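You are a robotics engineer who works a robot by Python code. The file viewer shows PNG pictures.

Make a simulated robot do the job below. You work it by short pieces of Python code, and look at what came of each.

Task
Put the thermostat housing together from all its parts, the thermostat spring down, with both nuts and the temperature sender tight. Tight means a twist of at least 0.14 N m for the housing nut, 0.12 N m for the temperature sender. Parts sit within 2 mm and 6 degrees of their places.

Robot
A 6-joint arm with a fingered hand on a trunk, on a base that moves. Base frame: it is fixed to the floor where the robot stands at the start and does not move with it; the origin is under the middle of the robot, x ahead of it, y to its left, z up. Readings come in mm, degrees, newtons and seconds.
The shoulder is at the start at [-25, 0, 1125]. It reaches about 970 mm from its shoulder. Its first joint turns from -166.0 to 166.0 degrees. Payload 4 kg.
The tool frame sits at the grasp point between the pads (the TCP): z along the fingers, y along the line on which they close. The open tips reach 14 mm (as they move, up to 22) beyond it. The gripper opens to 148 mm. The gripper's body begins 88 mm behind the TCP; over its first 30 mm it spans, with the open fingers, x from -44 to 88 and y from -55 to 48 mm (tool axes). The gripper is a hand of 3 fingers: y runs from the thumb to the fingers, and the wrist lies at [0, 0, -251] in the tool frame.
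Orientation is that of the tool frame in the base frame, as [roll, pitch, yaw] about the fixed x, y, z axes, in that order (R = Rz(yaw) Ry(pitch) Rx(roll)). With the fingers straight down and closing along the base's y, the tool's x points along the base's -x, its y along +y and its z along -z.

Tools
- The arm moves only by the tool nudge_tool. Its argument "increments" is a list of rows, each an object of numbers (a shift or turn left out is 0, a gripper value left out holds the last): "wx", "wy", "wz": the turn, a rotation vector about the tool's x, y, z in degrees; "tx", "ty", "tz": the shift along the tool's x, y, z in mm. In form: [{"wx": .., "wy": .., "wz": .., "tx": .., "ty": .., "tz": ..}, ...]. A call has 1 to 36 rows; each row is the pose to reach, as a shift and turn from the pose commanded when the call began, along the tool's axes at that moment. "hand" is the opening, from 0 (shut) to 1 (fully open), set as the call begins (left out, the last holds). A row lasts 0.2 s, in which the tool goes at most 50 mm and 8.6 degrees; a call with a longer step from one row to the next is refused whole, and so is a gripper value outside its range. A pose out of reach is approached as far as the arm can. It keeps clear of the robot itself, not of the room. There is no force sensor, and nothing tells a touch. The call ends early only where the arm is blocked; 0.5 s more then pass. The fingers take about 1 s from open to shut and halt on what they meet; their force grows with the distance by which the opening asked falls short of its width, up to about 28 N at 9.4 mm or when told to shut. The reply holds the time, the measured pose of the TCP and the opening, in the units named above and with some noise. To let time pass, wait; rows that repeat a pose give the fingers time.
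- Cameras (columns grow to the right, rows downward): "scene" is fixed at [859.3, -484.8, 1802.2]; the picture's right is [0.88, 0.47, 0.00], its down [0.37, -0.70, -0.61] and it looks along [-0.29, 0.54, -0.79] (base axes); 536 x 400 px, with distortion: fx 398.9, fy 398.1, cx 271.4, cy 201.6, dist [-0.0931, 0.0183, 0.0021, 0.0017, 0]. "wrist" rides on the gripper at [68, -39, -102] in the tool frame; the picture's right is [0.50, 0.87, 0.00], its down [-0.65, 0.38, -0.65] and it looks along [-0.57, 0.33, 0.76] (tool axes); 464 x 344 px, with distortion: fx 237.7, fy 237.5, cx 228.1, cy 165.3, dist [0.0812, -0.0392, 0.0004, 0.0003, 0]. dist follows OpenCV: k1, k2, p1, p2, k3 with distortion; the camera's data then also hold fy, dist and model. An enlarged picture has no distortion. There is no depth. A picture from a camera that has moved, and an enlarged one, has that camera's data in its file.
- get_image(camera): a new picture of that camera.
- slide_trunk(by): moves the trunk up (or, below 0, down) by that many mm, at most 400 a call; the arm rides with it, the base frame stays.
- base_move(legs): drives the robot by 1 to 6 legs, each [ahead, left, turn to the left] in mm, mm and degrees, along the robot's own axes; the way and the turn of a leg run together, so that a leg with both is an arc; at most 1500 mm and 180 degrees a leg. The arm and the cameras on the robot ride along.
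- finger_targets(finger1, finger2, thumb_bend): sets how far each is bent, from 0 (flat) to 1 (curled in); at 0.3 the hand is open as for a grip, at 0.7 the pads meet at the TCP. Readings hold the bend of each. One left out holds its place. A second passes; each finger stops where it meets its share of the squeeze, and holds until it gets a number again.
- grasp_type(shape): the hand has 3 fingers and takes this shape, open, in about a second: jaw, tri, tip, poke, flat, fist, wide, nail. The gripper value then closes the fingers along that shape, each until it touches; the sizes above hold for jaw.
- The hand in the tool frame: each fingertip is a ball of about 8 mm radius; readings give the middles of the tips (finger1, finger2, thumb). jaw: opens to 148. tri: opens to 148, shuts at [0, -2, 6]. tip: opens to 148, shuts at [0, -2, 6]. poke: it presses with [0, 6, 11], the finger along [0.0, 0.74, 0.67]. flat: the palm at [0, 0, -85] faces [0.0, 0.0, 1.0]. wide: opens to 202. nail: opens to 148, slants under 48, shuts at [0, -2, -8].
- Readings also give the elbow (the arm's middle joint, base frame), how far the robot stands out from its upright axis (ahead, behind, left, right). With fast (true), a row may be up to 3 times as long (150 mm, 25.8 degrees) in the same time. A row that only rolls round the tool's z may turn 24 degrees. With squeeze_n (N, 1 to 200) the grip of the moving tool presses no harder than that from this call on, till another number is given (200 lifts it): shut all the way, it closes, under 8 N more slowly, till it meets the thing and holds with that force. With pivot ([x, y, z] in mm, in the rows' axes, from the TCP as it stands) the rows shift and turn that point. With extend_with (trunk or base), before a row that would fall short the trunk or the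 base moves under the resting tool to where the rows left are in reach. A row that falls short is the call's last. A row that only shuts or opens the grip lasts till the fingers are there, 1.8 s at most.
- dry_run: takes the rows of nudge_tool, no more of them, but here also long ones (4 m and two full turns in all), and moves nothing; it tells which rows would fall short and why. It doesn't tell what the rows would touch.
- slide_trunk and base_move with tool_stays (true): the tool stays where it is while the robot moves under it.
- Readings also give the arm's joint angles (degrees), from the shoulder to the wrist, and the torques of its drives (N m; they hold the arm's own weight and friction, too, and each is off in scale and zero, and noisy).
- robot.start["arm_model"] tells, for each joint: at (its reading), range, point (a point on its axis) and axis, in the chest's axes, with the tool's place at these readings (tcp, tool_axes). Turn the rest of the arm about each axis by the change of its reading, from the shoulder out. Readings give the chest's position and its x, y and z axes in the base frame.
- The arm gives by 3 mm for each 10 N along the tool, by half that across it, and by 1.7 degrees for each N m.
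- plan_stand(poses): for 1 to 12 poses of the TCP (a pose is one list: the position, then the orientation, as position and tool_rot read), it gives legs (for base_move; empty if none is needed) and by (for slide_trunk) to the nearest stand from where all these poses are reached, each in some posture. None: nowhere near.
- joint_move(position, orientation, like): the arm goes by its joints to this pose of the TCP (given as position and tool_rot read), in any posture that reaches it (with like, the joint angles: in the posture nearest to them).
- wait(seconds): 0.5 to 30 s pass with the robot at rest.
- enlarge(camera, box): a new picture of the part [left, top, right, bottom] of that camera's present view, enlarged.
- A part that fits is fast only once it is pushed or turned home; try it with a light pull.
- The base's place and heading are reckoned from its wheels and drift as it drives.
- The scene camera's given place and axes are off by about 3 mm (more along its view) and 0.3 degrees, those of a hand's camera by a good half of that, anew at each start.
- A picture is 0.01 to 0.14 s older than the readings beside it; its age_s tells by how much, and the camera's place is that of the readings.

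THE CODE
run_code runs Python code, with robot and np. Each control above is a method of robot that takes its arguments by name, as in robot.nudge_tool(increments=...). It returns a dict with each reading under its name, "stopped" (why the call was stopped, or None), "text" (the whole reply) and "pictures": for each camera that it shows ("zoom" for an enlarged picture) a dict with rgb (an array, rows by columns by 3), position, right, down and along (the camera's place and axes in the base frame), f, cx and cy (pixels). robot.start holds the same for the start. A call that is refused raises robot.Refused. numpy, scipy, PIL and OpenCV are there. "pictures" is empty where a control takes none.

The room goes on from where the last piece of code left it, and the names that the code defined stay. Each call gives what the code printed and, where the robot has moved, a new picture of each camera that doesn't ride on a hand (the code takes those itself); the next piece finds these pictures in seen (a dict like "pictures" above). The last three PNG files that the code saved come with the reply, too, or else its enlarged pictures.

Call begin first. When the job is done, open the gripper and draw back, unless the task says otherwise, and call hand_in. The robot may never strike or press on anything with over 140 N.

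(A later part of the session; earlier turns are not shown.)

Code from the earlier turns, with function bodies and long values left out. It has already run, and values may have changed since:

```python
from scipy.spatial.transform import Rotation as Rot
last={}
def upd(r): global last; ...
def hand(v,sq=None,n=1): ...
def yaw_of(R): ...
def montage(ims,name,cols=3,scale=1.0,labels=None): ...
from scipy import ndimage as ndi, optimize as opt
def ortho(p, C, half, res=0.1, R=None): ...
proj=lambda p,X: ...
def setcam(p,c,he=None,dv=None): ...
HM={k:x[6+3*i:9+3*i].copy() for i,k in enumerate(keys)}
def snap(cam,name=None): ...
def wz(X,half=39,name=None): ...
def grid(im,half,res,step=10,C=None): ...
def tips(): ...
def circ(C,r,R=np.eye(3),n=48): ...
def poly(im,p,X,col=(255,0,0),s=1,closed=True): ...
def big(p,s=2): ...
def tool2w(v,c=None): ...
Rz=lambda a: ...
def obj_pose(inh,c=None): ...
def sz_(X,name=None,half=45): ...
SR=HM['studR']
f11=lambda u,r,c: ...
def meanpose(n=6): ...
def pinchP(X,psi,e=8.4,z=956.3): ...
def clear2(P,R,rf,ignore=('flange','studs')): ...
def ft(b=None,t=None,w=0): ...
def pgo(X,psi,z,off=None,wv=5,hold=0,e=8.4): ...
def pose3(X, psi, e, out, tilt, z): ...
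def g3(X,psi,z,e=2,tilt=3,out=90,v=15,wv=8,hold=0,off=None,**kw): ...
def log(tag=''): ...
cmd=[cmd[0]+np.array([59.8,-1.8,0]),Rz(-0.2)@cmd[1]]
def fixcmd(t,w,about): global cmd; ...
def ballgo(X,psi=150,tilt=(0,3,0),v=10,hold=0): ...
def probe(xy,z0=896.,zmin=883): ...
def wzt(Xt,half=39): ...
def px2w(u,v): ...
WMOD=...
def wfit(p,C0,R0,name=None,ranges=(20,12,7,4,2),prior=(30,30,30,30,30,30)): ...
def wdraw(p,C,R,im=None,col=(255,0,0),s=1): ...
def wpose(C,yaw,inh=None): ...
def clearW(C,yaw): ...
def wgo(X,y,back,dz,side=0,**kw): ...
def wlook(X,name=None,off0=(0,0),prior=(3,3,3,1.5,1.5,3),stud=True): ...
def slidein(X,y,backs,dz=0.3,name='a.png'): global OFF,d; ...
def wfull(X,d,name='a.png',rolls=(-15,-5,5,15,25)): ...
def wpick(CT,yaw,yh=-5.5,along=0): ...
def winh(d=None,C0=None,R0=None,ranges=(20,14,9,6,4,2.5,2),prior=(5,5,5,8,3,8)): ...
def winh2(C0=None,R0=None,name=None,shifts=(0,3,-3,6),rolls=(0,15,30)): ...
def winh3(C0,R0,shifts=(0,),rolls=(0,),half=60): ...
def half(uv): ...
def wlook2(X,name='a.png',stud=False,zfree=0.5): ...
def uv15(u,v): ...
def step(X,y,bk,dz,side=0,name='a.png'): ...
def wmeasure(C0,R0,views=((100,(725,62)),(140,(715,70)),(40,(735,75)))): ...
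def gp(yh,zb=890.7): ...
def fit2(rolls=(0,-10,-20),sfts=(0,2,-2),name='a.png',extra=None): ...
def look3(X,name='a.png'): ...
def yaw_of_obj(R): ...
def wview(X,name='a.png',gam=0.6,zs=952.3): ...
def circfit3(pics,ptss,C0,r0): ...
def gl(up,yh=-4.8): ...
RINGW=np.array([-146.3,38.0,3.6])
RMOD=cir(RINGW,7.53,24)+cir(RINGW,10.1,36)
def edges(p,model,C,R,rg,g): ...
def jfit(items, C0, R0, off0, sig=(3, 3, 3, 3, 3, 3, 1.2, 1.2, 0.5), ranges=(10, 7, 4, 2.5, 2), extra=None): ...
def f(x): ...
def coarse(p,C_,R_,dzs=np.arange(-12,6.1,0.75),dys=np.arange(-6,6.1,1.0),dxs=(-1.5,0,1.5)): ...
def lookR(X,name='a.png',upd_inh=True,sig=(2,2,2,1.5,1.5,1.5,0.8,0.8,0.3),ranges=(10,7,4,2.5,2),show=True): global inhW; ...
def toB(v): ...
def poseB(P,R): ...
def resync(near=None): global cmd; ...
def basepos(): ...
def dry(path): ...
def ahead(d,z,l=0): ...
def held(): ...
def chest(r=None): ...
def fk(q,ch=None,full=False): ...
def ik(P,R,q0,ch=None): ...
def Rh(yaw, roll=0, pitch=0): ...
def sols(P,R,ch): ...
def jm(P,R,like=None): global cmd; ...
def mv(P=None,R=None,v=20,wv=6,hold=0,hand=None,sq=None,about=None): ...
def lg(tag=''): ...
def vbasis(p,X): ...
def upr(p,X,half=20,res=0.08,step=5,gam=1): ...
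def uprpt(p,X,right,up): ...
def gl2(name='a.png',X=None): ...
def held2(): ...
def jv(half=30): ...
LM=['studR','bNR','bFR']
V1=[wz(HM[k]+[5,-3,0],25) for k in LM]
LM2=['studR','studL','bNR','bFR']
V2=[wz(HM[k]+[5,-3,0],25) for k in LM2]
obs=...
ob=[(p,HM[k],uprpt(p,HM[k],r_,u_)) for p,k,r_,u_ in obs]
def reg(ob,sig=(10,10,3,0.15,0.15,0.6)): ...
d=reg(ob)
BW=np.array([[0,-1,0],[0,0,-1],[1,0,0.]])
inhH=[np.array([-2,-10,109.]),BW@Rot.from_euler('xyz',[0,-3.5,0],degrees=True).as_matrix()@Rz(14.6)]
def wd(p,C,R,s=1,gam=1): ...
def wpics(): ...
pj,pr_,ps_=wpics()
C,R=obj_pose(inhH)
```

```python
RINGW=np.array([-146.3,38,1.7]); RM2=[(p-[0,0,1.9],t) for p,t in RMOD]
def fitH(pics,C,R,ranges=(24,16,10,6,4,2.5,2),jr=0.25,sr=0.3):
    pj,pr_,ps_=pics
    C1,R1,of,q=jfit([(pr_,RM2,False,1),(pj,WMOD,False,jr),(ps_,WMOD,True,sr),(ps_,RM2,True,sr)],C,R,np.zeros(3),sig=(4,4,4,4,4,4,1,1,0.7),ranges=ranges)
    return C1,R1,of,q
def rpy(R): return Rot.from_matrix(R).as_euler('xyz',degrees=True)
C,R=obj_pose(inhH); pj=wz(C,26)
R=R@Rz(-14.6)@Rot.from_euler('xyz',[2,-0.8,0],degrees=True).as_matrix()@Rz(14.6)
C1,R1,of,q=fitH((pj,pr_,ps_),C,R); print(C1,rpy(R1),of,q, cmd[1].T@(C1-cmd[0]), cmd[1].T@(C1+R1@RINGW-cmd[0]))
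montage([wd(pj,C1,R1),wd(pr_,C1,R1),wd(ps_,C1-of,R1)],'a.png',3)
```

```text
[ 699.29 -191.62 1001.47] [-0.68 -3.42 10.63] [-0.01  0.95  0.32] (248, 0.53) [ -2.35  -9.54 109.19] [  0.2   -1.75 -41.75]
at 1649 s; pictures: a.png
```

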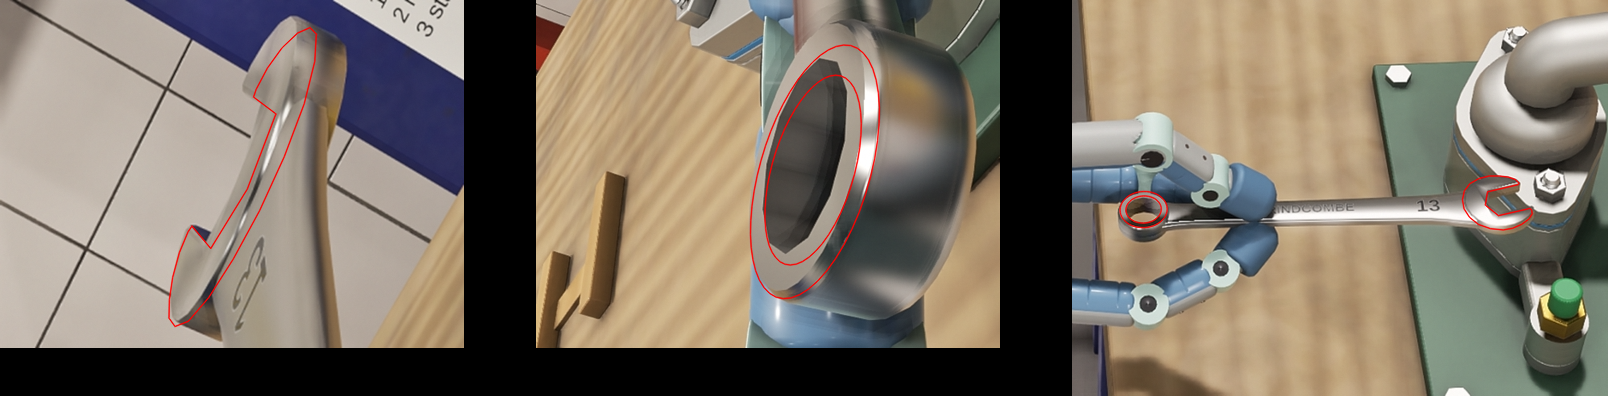

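```python
best=[]
for rl in (-2,-4):
  for dz in (-1,0.5):
    for dy in (0,-1):
        R=R1@Rz(-14.6)@Rot.from_euler('x',rl,degrees=True).as_matrix()@Rz(14.6)
        C2,R2,of2,q=fitH((pj,pr_,ps_),C1+cmd[1]@np.array([-dy,0,dz]),R,ranges=(14,9,6,4,2.5,2),jr=0.4,sr=0.35); best.append((q[1],C2,R2,of2,q)); print(C2,rpy(R2),of2,q)
_,C2,R2,of2,q=min(best,key=lambda b:b[0]); print(cmd[1].T@(C2-cmd[0]), cmd[1].T@(C2+R2@RINGW-cmd[0]))
montage([wd(pj,C2,R2),wd(pr_,C2,R2),wd(ps_,C2-of2,R2)],'a.png',3)
```

```text
[ 699.29 -191.58 1001.45] [-0.88 -3.36 10.67] [-0.01  0.95  0.32] (245, 0.53)
[ 698.6  -192.03 1001.09] [-1.75 -2.88 10.74] [-0.66  0.59  0.16] (237, 0.73)
[ 698.62 -191.88 1002.43] [-4.42 -2.12 11.26] [-0.64  0.83  0.26] (294, 0.43)
[ 698.57 -192.4  1001.75] [-0.66 -2.86 11.44] [-0.76  0.45  0.03] (261, 0.67)
[ 698.14 -191.83 1001.8 ] [-3.97 -2.46 11.13] [-1.15  0.51 -0.01] (237, 0.41)
[ 697.02 -192.42 1001.06] [-3.72 -1.93 11.45] [-2.25 -0.12 -0.33] (231, 0.5)
[ 697.89 -191.94 1002.08] [-4.97 -1.68 11.51] [-1.35  0.59  0.07] (273, 0.32)
[ 699.72 -192.16 1002.01] [-4.63 -2.41 11.23] [0.42 0.05 0.  ] (251, 0.47)
[ -1.91 -10.15 107.83] [  2.96  -3.97 -43.13]
at 1649 s; pictures: a.png
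```

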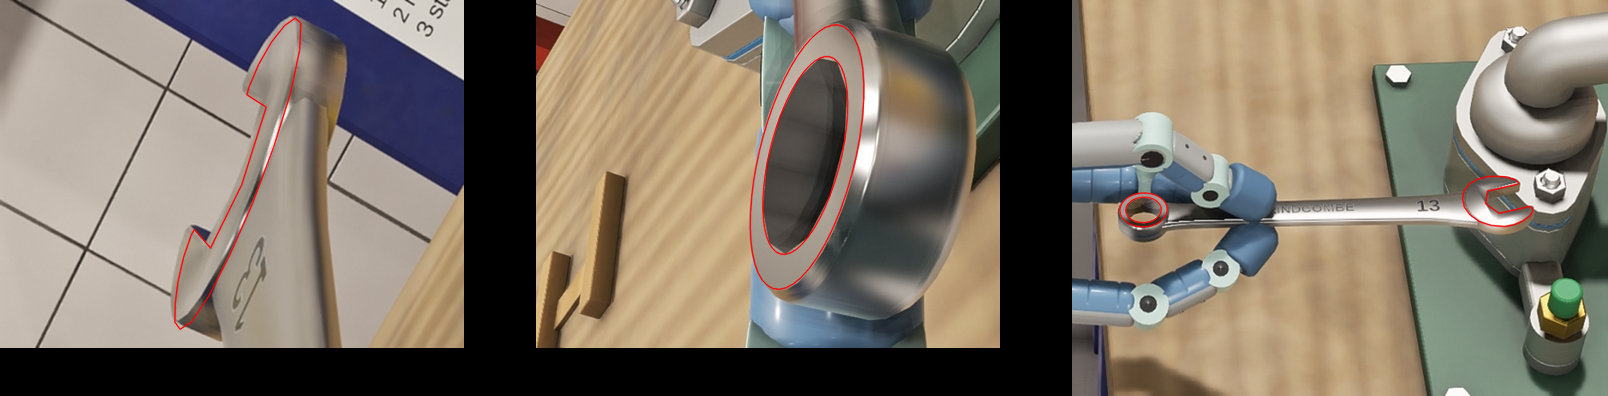

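```python
Cc=np.array([698.3,-191.9,1002.1]); Rc_=Rot.from_euler('xyz',[-4.5,-1.8,11.4],degrees=True).as_matrix()
inhH=[cmd[1].T@(Cc-cmd[0]),cmd[1].T@Rc_]; OFF=np.zeros(3)
def hgo(X,y,back,z,side=0,**kw):
    P,R=wpose(np.array([X[0],X[1],z])-back*Rz(y)[:,0]+side*Rz(y)[:,1]+OFF,y,inhH); return mv(P,R,about=inhH[0],**kw)
def hview(X,name='a.png',show=True):
    C,R=obj_pose(inhH); M=np.r_[(C[:2]+X[:2]+OFF[:2])/2,(C[2]+X[2])/2-3]
    p=wz(M,30); s=sz_(M-OFF,None,33)
    a=wd(p,C,R); poly(a,p,circ(X+OFF,3),(0,255,0)); pa=dict(p,rgb=a)
    y=yaw_of(R); o=grid(ortho(s,np.r_[X[:2],C[2]-OFF[2]]-12*Rz(y)[:,0],32,0.08,Rz(y)),32,0.08,4)
    if show: montage([upr(pa,M,28,0.07,step=0),o],name,2)
    return p,s
hgo(SR,28,40,975,v=12); hgo(SR,28,28,952,v=8,hold=2); lg(); p,s=hview(SR)
```

```text
t 1651.3 P [ 606.9 -175.1  947.6] err [ 0.9 -4.9 -1.7] [-0.2 -0.2  0. ] tq [  1.75 -25.14  -7.26   0.67  -0.87  -0.1 ] r [6.9 7.6 7.5] tz [5.2 5.4 3.4] q [  39.   55.   68.  -60.  -63. -132.]
at 1651 s; pictures: scene, a.png
```

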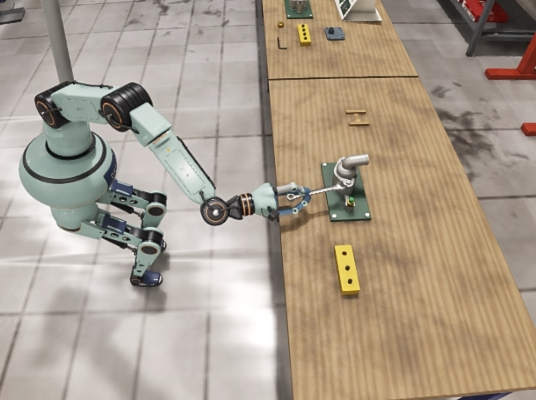

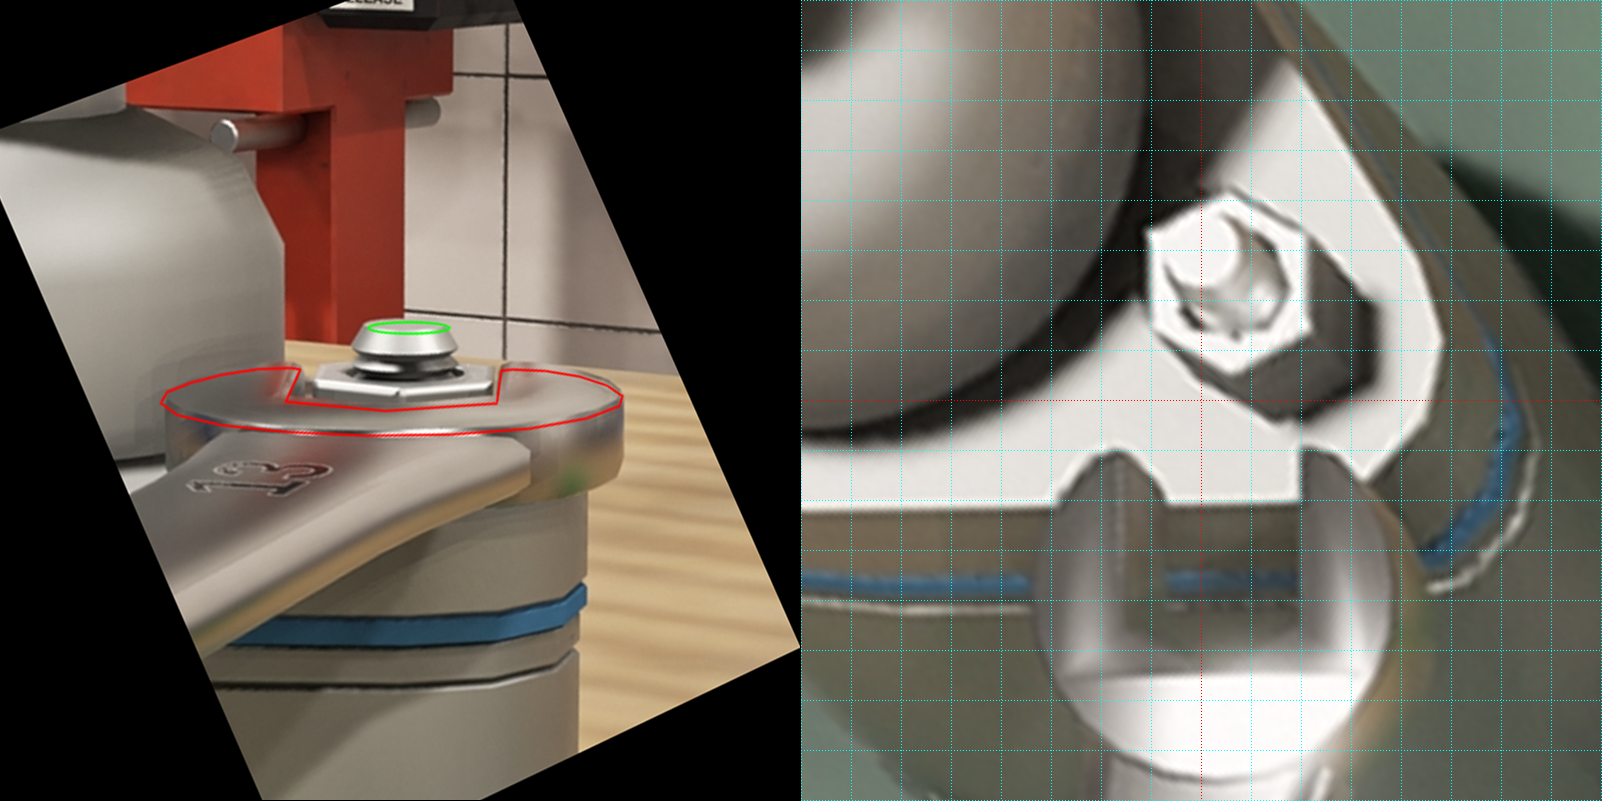

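```python
def hv2(X,y):
    C,R=obj_pose(inhH); M=np.r_[X[:2]+OFF[:2]-3*Rz(y)[:2,0],948.5]
    p=wz(M,24); s=sz_(M-OFF,None,33)
    a=upr(p,M,16,0.04,step=0,gam=0.8)
    o=grid(ortho(s,np.r_[X[:2],948.6]-5*Rz(y)[:,0],24,0.06,Rz(y)),24,0.06,4)
    return [a,o]
OFF=np.array([0,0.3,0.2])
hgo(SR,30,20,949.5,v=5); hgo(SR,30,15.5,949.3,v=3,hold=2); lg(); montage(hv2(SR,30),'a.png',2)
```

```text
t 1653.0 P [ 619.  -173.1  945.1] err [ 0.7 -6.  -1.9] [-0.3  0.  -0.1] tq [  1.81 -25.86  -7.16   0.67  -0.88  -0.09] r [6.  6.  5.9] tz [3.5 3.9 2.6] q [  39.   57.   63.  -62.  -63. -128.]
at 1653 s; pictures: scene, a.png
```

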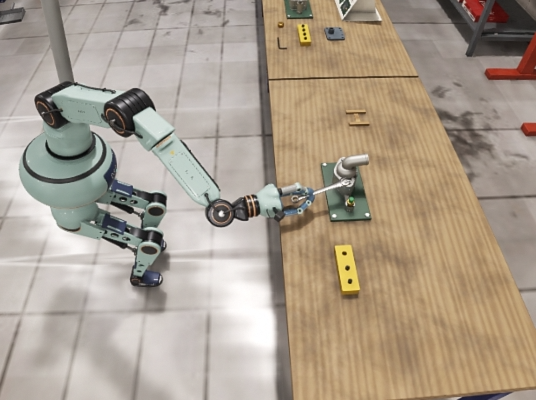

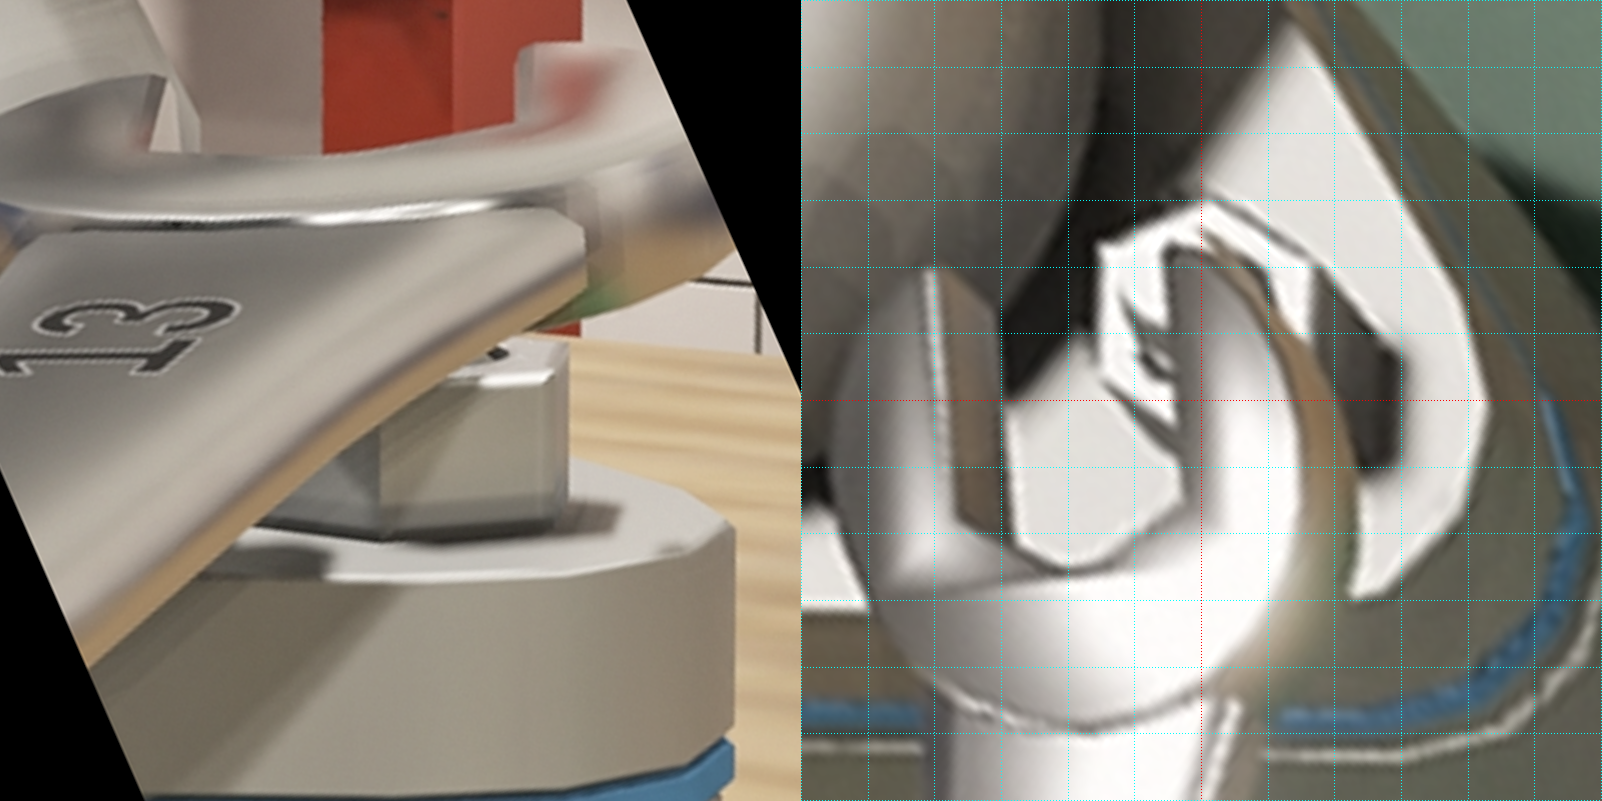

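```python
print(last['text'][:600]); a=jv()
mv(cmd[0]-18*Rz(30)[:,0]+[0,0,3],v=6,hold=1); lg(); b=jv()
upd(robot.wait(seconds=3)); lg(); c=jv(); g=wzt([0,0,0],70)
montage(a+b+c+[upr(g,tool2w([0,0,0]),25,0.125,step=0),snap('wrist')],'a.png',4,0.75)
```

```text
time_s: 1653.0
position: [624.0, 163.5, 943.2]
tool_rot: [-93.2, 3.6, -45.6]
opening: 5.8
shape: jaw
bend: [0.71, 0.71, 0.69]
fingertips: [[4.7, 3.8, 3.5], [-4.4, 4.1, 3.9], [-0.3, -5.9, 2.6]]
joint angles: [38.6, 57.1, 0.0, 63.1, -62.2, -62.8, -128.5]
joint torques: [1.81, -25.86, 1.35, -7.16, 0.67, -0.88, -0.09]
elbow: [158.6, 44.6, 1144.1]
joints allow a turn about the tool's z of: [300.0, -40.0]
trunk travel left (down, up): [-173.0, 144.0]
robot x, y, heading: [-166.0, 99.2, 31.0]
stands out: [728.0, 313.0, 329.0, 470.0]
chest position: [-225.0, 64.1, 1029.4]
chest axes: [[0.844, 0.5023, 
 t 1654.1 P [ 603.5 -182.1  948.1] err [-0.3 -6.2 -2. ] [-0.3  0.  -0.2] tq [  1.62 -25.34  -7.51   0.57  -0.92  -0.04] r [6.  6.  5.9] tz [3.5 3.9 2.6] q [  40.   56.   66.  -63.  -64. -129.]
 t 1657.1 P [ 603.5 -182.1  948.1] err [ 0.  -6.  -1.8] [-0.3  0.  -0.1] tq [  1.71 -25.62  -7.18   0.67  -0.89  -0.07] r [6.  6.  5.9] tz [3.5 3.9 2.6] q [  40.   56.   65.  -63.  -64. -129.]
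at 1657 s; pictures: scene, a.png
```

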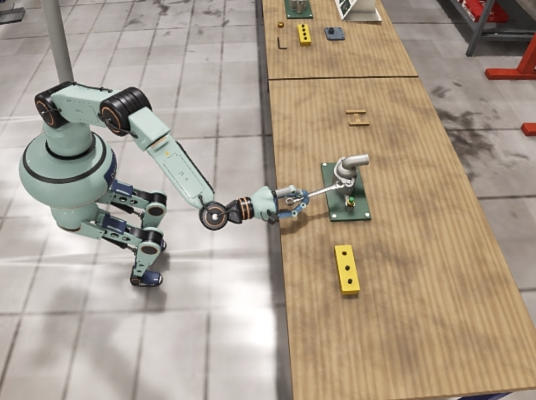

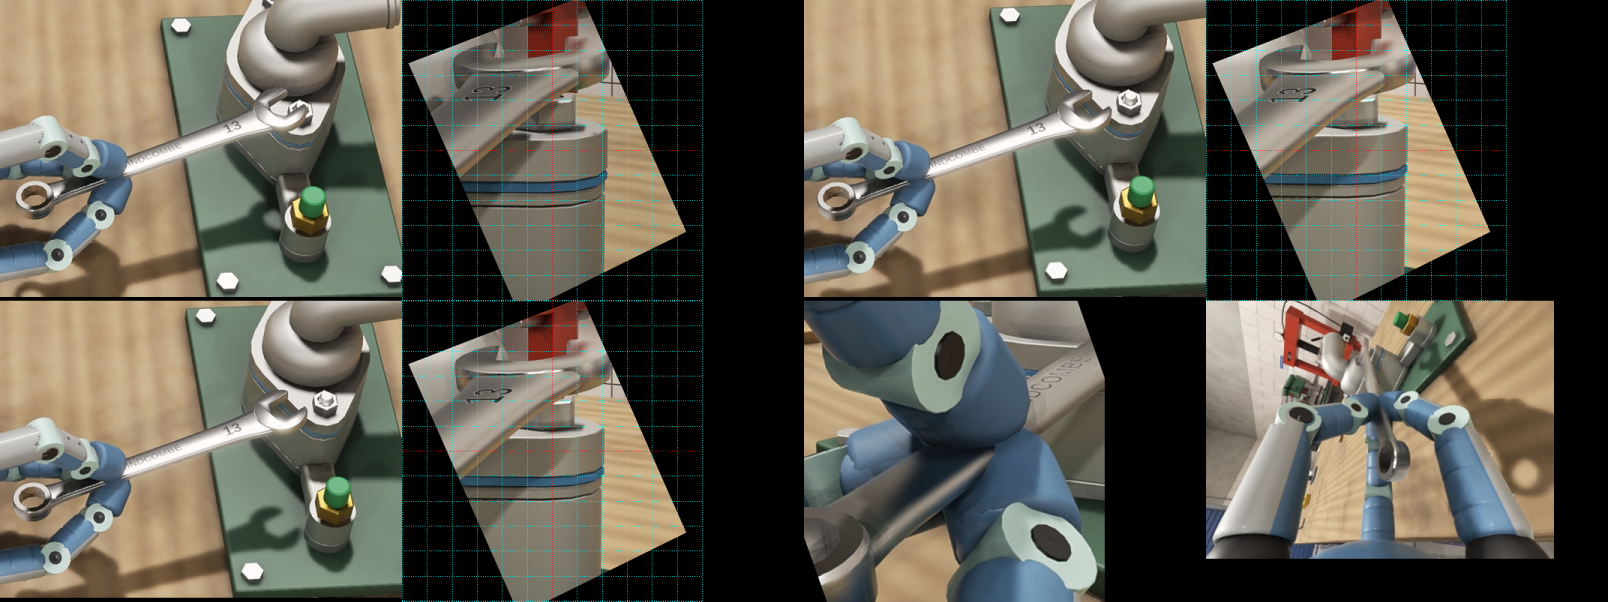

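```python
def refit(dps=(0,),rls=(0,-2,2),name='a.png',dys=(0,),show=True):
    global inhH
    C0,R0=obj_pose(inhH); G=C0+R0@Rz(-14.6)@np.array([-104,0,-2.6]); best=[]; ax=R0@Rz(-14.6)
    def var(dp,rl,dy):
        Q=Rot.from_rotvec(dp*ax[:,1]+rl*ax[:,0]+dy*ax[:,2],degrees=True).as_matrix(); return G+Q@(C0-G),Q@R0
    Cm,Rm=var(np.mean(dps),0,np.mean(dys)); pics=(wz(Cm,27),wz(Cm+Rm@RINGW,50),sz_(Cm+Rm@RINGW*0.45-OFF,None,42))
    for dp in dps:
        for rl in rls:
          for dy in dys:
            C,R=var(dp,rl,dy)
            C,R,of,q=jfit([(pics[1],RM2,False,1),(pics[0],WMOD,False,0.5),(pics[2],WMOD,True,0.35),(pics[2],RM2,True,0.35)],C,R,OFF.copy(),sig=(4,4,4,4,4,4,1,1,0.7),ranges=(18,12,8,5,3,2)); best.append((q[1]/q[0]**2,C,R,of,q))
    best.sort(key=lambda b:b[0])
    for _,C,R,of,q in best[:3]: print(' ',C,rpy(R),of,q)
    _,C,R,of,q=best[0]; inhH=[cmd[1].T@(C-cmd[0]),cmd[1].T@R]; print('inh',inhH[0],cmd[1].T@(C+R@RINGW-cmd[0]))
    if show: montage([wd(pics[0],C,R),wd(pics[1],C,R),wd(pics[2],C-of,R)],name,3)
    return C,R,of
refit(dps=(-4.5,-5.5,-6.5),rls=(0,-3),dys=(0.5,2));
```

```text
[ 706.59 -153.98  964.04] [-4.52 -5.5  31.29] [-1.    1.43  0.39] (292, 0.31)
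  [ 706.61 -153.97  964.04] [-4.51 -5.51 31.29] [-0.99  1.44  0.39] (292, 0.32)
  [ 706.47 -152.94  963.55] [-4.45 -5.38 31.6 ] [-1.11  1.88  0.34] (261, 0.43)
inh [ -4.06 -21.48 105.85] [  4.81   1.41 -43.31]
at 1657 s; pictures: a.png
```

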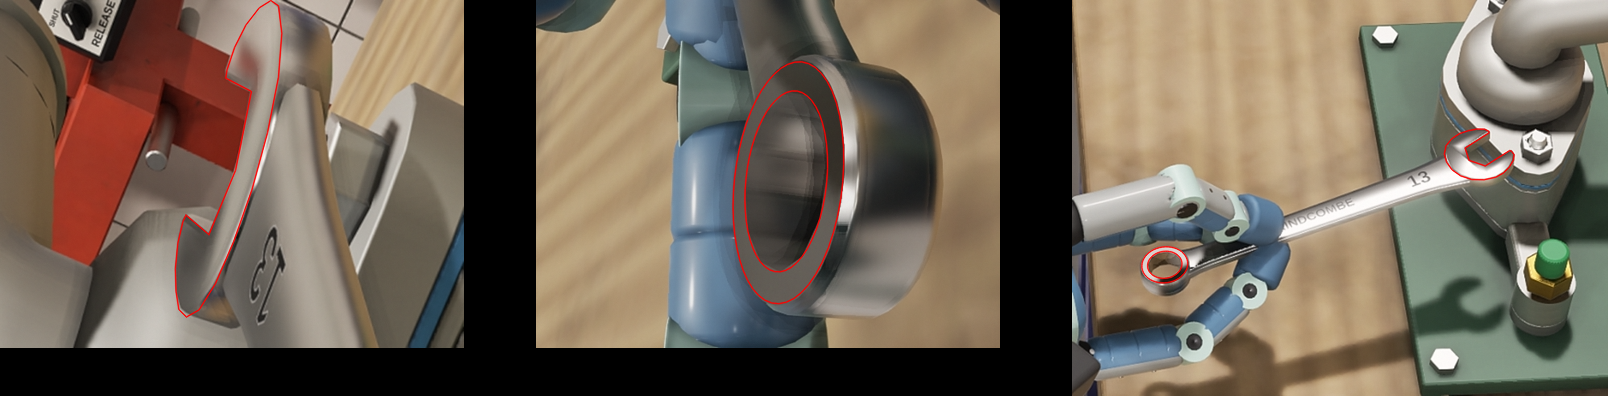

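```python
C,R=obj_pose(inhH); ims=[]
for k in range(3):
    ims.append(wd(wz(C+R@RINGW,50),C,R)); ims.append(wd(wz(C,27),C,R)); upd(robot.wait(seconds=1)); lg()
montage(ims[0::2]+ims[1::2],'a.png',3)
```

```text
t 1658.1 P [ 603.5 -182.1  948.1] err [ 0.  -6.  -1.8] [-0.3  0.  -0.1] tq [  1.91 -25.52  -7.3    0.68  -0.86  -0.09] r [6.  6.  5.9] tz [3.5 3.9 2.6] q [  40.   56.   65.  -63.  -64. -129.]
 t 1659.1 P [ 603.5 -182.1  948.1] err [ 0.  -6.  -1.8] [-0.3  0.  -0.1] tq [  1.7  -25.33  -7.25   0.65  -0.88  -0.08] r [5.5 6.  5.9] tz [4.1 3.9 2.6] q [  40.   56.   65.  -63.  -64. -129.]
 t 1660.1 P [ 603.5 -182.1  948.1] err [ 0.  -6.  -1.8] [-0.3  0.  -0.1] tq [  1.63 -25.54  -7.25   0.65  -0.83  -0.06] r [5.5 6.  5.9] tz [4.1 3.9 2.6] q [  40.   56.   65.  -63.  -64. -129.]
at 1660 s; pictures: scene, a.png
```

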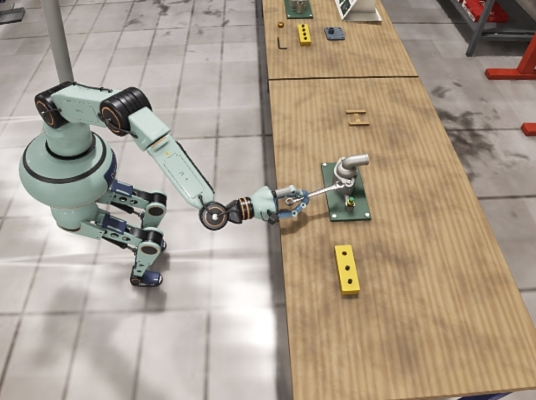

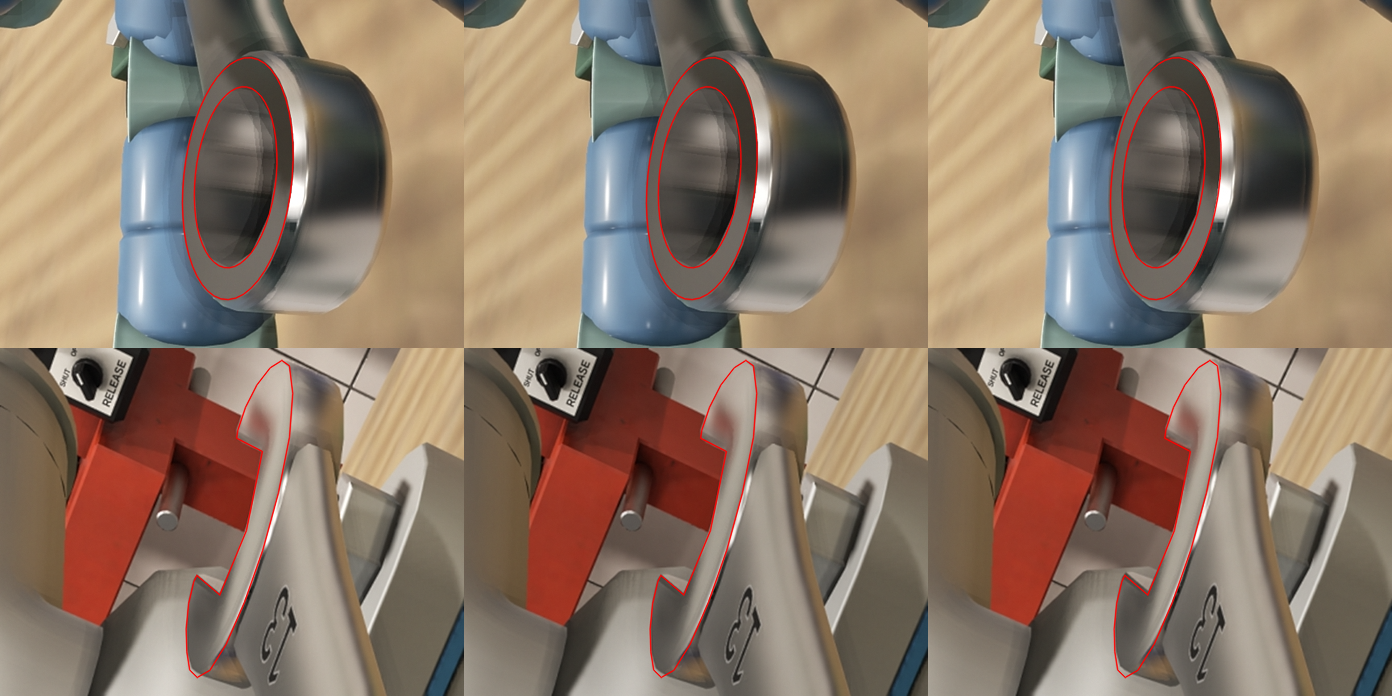

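```python
OFF=np.array([-0.4,0.6,0.2])
hgo(SR,30,30,955,v=6,wv=3,hold=1); lg(); hgo(SR,30,22,950,v=4,hold=1); lg(); a=hv2(SR,30); r0=tips()
montage(a,'a.png',2)
```

```text
t 1661.3 P [ 606.4 -178.8  951.5] err [ 0.  -5.4 -1.5] [-0.2  0.  -0.3] tq [  1.52 -24.71  -7.48   0.56  -0.69  -0.03] r [5.5 6.  5.9] tz [4.1 3.9 2.6] q [  40.   52.   67.  -68.  -58. -122.]
 t 1662.4 P [ 613.3 -174.8  946.5] err [ 0.2 -5.1 -2.5] [-0.2  0.  -0.3] tq [  1.77 -25.77  -7.1    0.65  -0.8   -0.13] r [5.5 4.6 5.3] tz [4.1 4.2 2.9] q [  39.   53.   66.  -68.  -58. -122.]
at 1662 s; pictures: scene, a.png
```

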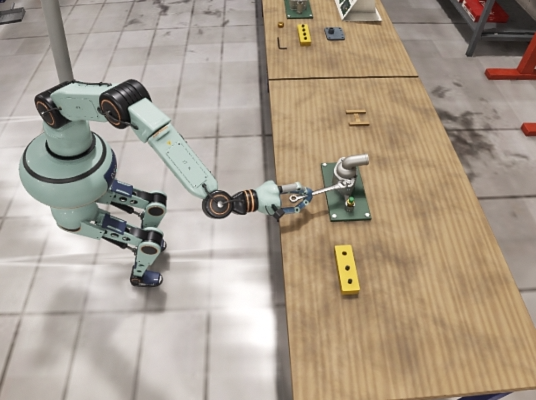

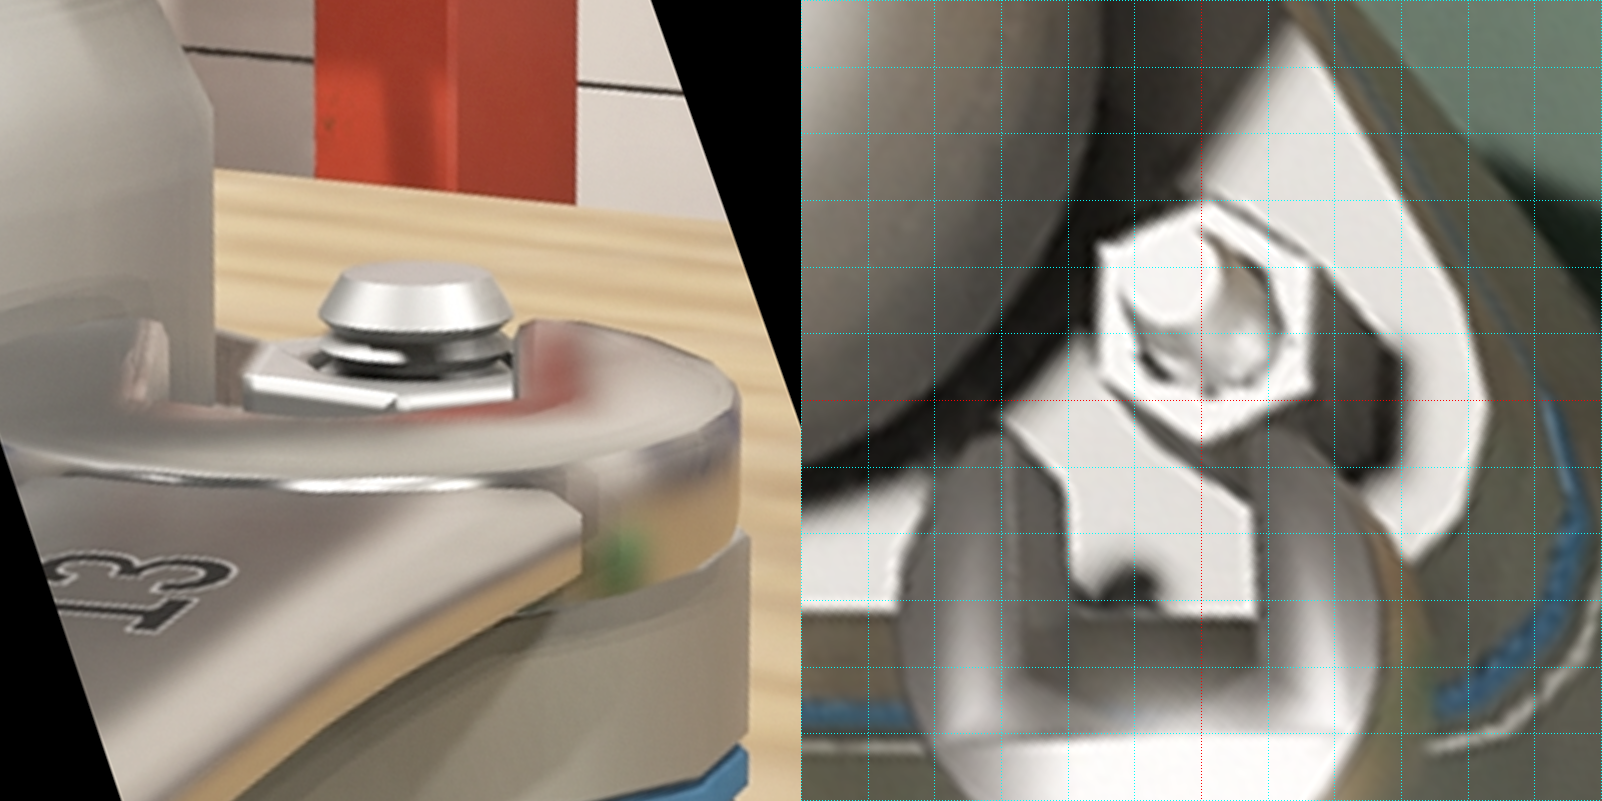

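```python
hgo(SR,30,45,956,v=6,hold=1); lg()
hand(0,sq=16,n=5); lg(); upd(robot.wait(seconds=1.5)); lg(); a=jv()
P=cmd[0].copy()
for k in range(2):
    mv(P+[4,0,-6],v=4,hold=1); mv(P,v=4,hold=1); lg()
b=jv(); montage(a+b,'a.png',4,0.75)
```

```text
t 1663.6 P [ 593.4 -186.3  952.5] err [ 0.8 -4.6 -1.6] [-0.1 -0.2 -0.2] tq [  1.7  -25.61  -7.19   0.67  -0.87  -0.14] r [5.5 4.6 5.3] tz [4.1 4.2 2.9] q [  41.   52.   68.  -69.  -60. -122.]
 t 1665.1 P [ 593.4 -186.3  952.5] err [ 0.8 -4.6 -1.7] [-0.2  0.  -0.1] tq [  1.9  -24.88  -7.44   0.62  -0.79  -0.09] r [5.5 5.  5.3] tz [4.1 4.1 2.9] q [  41.   52.   68.  -69.  -60. -122.]
 t 1666.6 P [ 593.4 -186.3  952.5] err [ 0.8 -4.6 -1.7] [-0.2  0.  -0.1] tq [  1.9  -24.69  -7.26   0.67  -0.79  -0.1 ] r [5.5 5.  5.3] tz [4.1 4.1 2.9] q [  41.   52.   68.  -69.  -60. -122.]
 t 1668.1 P [ 593.4 -186.3  952.5] err [ 1.9 -5.4 -2.8] [-0.2 -0.2 -0.2] tq [  2.03 -25.22  -7.21   0.63  -0.83  -0.06] r [5.5 5.  5.3] tz [4.1 4.1 2.9] q [  41.   52.   68.  -69.  -60. -122.]
 t 1669.7 P [ 593.4 -186.3  952.5] err [-0.8 -5.3 -1.8] [-0.2 -0.2 -0.2] tq [  1.77 -24.7   -7.11   0.56  -0.77  -0.05] r [5.5 5.  5.3] tz [4.1 4.1 2.9] q [  41.   52.   68.  -69.  -60. -122.]
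at 1670 s; pictures: scene, a.png
```

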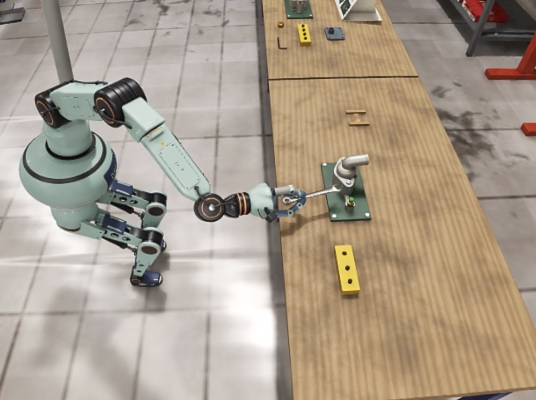

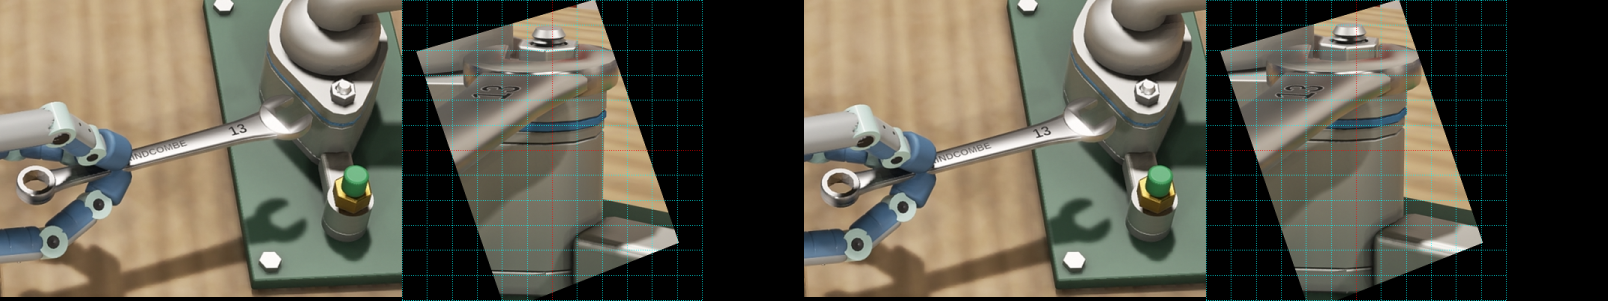

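```python
refit(dps=(0,1),rls=(0,2),dys=(0,-1),name='b.png')
hgo(SR,30,30,952,v=5,wv=3,hold=1); lg(); hgo(SR,30,18,949.5,v=4,hold=2); lg(); montage(hv2(SR,30),'a.png',2)
```

```text
[ 698.83 -159.87  955.53] [-0.84  0.54 30.62] [-1.86  1.85  0.41] (294, 0.39)
  [ 698.81 -159.89  955.53] [-0.86  0.54 30.62] [-1.88  1.84  0.41] (294, 0.4)
  [ 698.49 -159.77  954.86] [-0.99  0.92 30.81] [-2.04  1.7   0.3 ] (283, 0.45)
inh [ -4.25 -20.9  106.61] [  6.11   1.   -42.6 ]
 t 1671.0 P [ 605.5 -178.   948.7] err [ 0.2 -5.9 -2.8] [-0.1 -0.  -0.1] tq [  1.23 -24.83  -7.56   0.59  -0.72  -0.05] r [5.5 5.  5.3] tz [4.1 4.1 2.9] q [  40.   53.   67.  -68.  -58. -122.]
 t 1672.4 P [ 615.9 -172.   946.2] err [-0.3 -5.3 -2.1] [-0.1 -0.  -0.1] tq [  1.68 -24.74  -7.75   0.62  -0.8   -0.1 ] r [5.5 5.  5.3] tz [4.1 4.1 2.9] q [  38.   53.   66.  -67.  -57. -121.]
at 1672 s; pictures: scene, b.png, a.png
```

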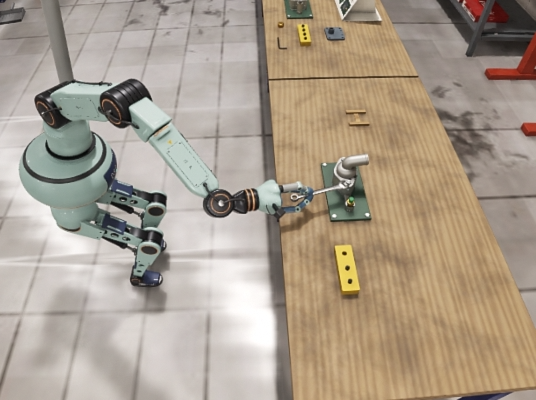

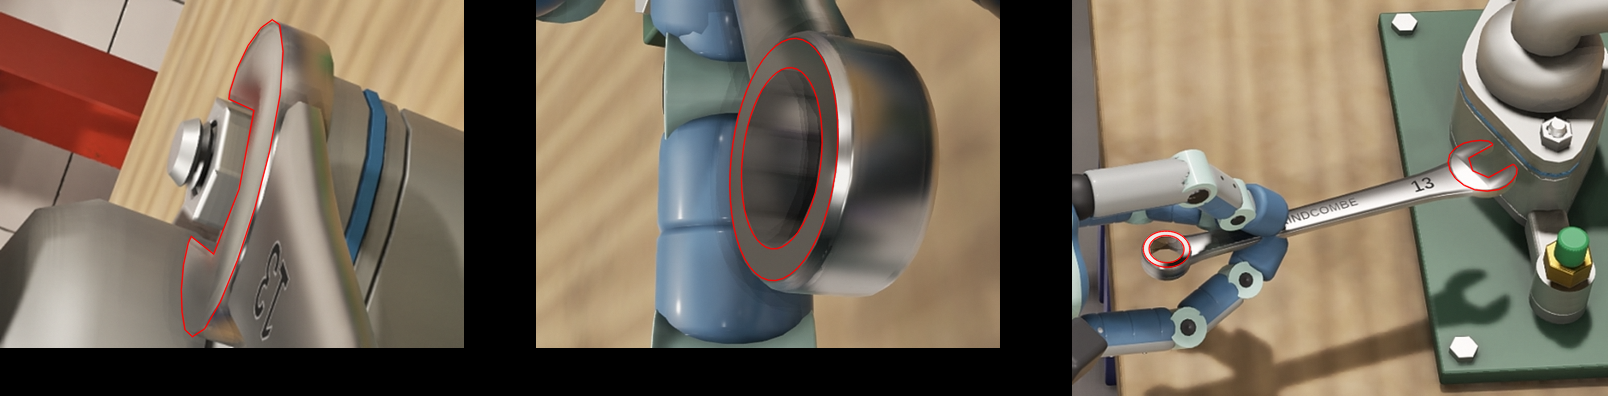

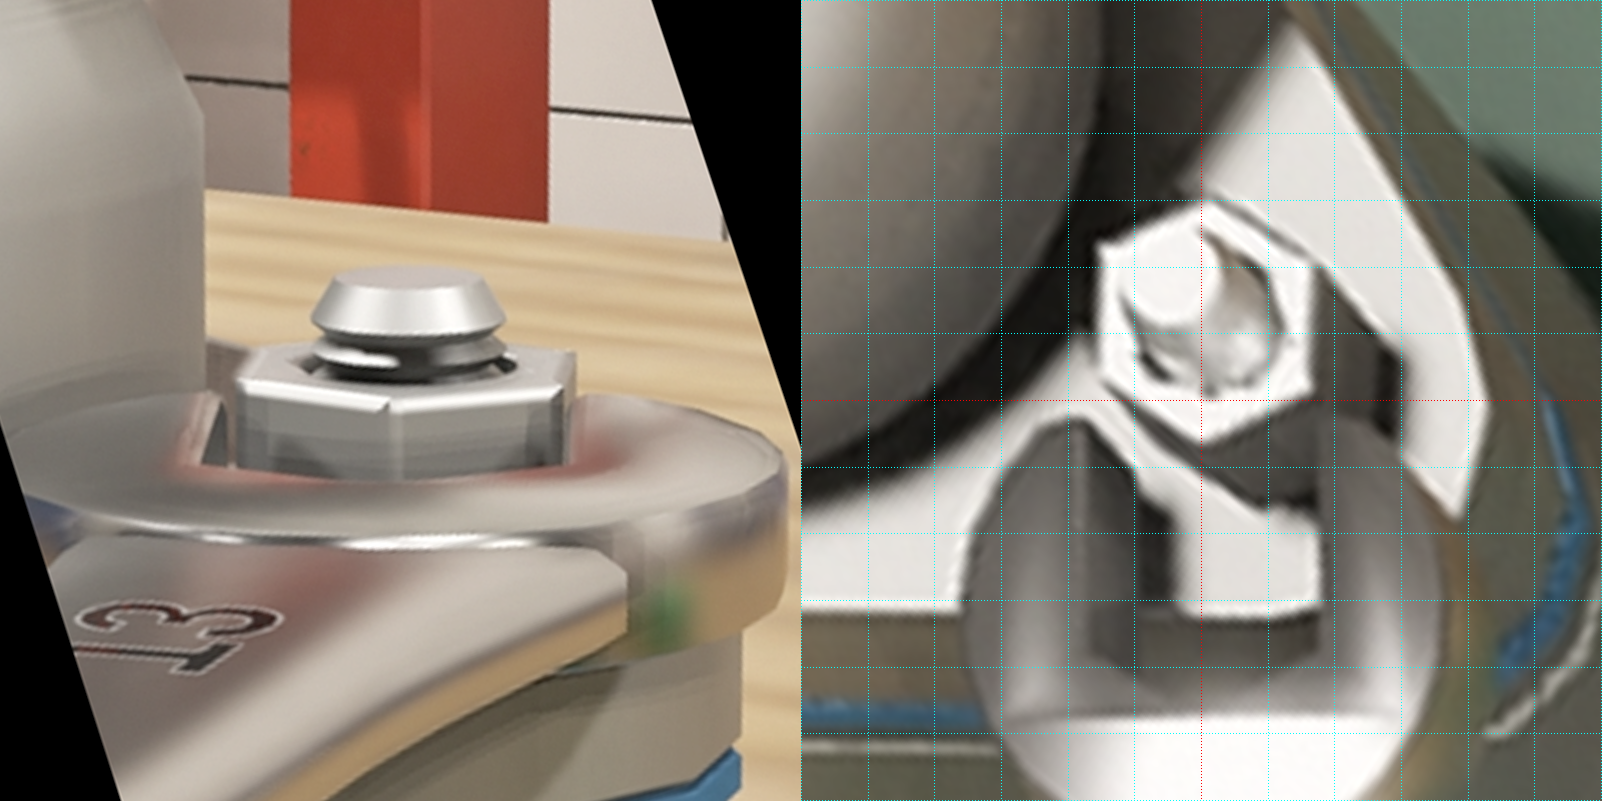

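```python
hgo(SR,29,15,948.9,side=-0.1,v=2,hold=2); lg(); a=hv2(SR,30)
hgo(SR,29,10,948.9,side=-0.1,v=1.5,hold=2); lg(); b=hv2(SR,30)
montage(a+b,'a.png',2,0.75)
```

```text
t 1673.5 P [ 618.  -168.5  945.6] err [-1.8 -5.6 -1.8] [-0.2  0.2  0.1] tq [  1.6  -24.84  -7.28   0.48  -0.71  -0.09] r [4.4 3.4 6.1] tz [2.6 3.1 3.7] q [  38.   53.   67.  -66.  -56. -122.]
 t 1674.8 P [ 622.4 -166.1  945.6] err [-0.6 -5.1 -2.6] [-0.2  0.2  0.1] tq [  1.44 -24.94  -7.17   0.49  -0.77  -0.08] r [4.4 3.4 6.1] tz [2.6 3.1 3.7] q [  38.   53.   66.  -66.  -56. -122.]
at 1675 s; pictures: scene, a.png
```

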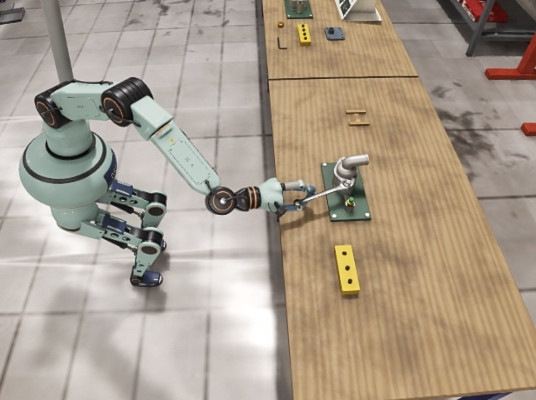

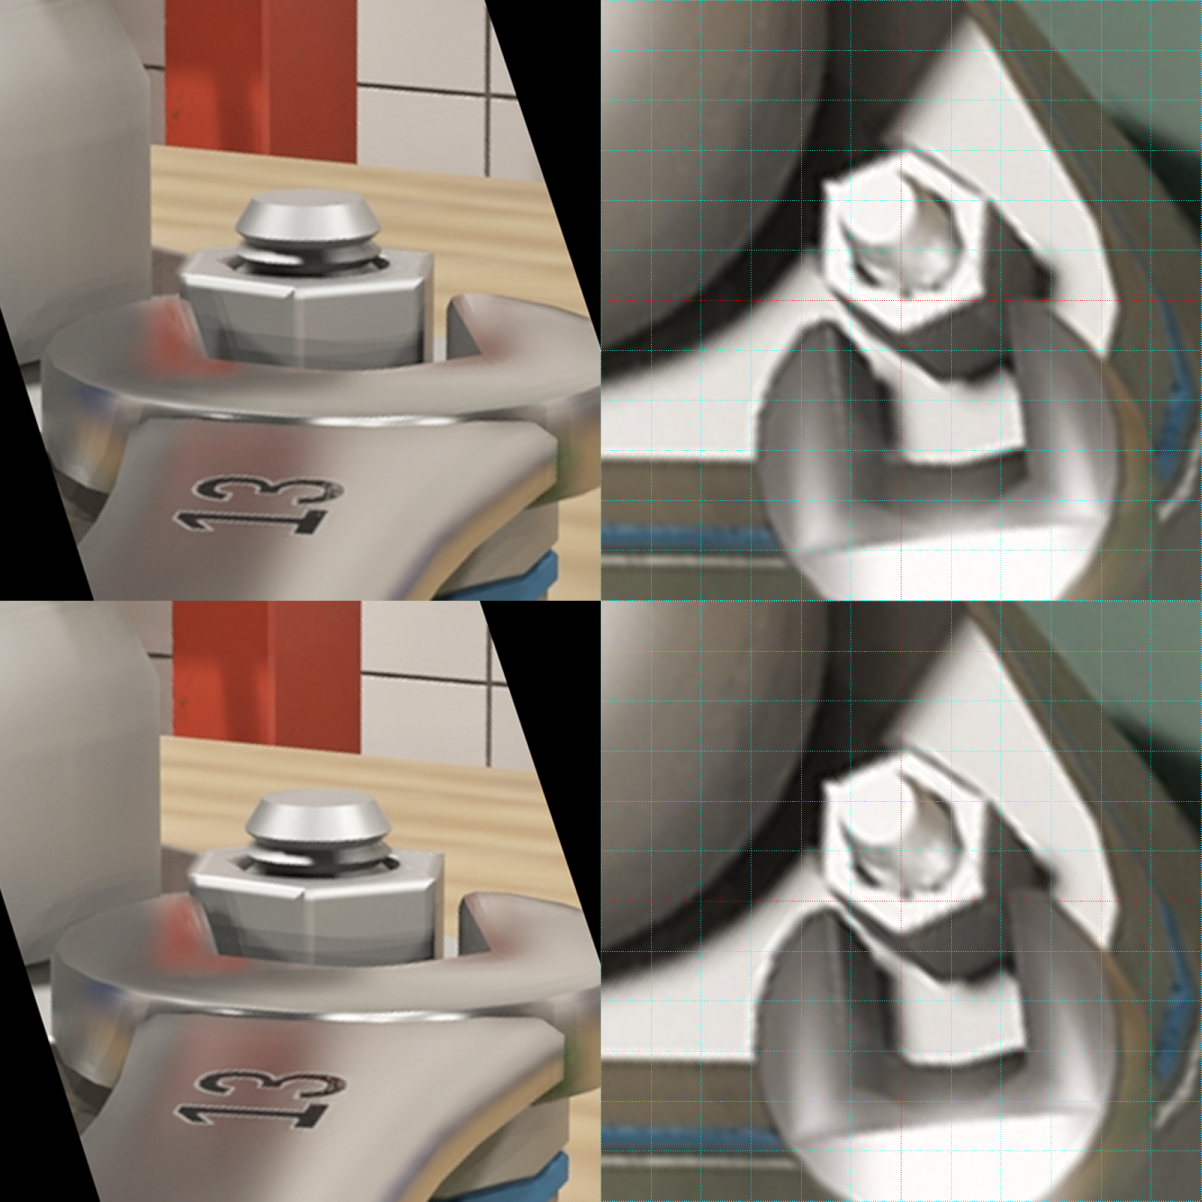

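```python
s=sz_(tool2w([0,0,20]),None,45); w=snap('wrist'); g=wzt([10,10,-10],90)
montage([s,w,upr(g,tool2w([10,10,-10]),40,0.16,step=0)],'a.png',2,1.4)
```

```text
at 1675 s; pictures: a.png
```

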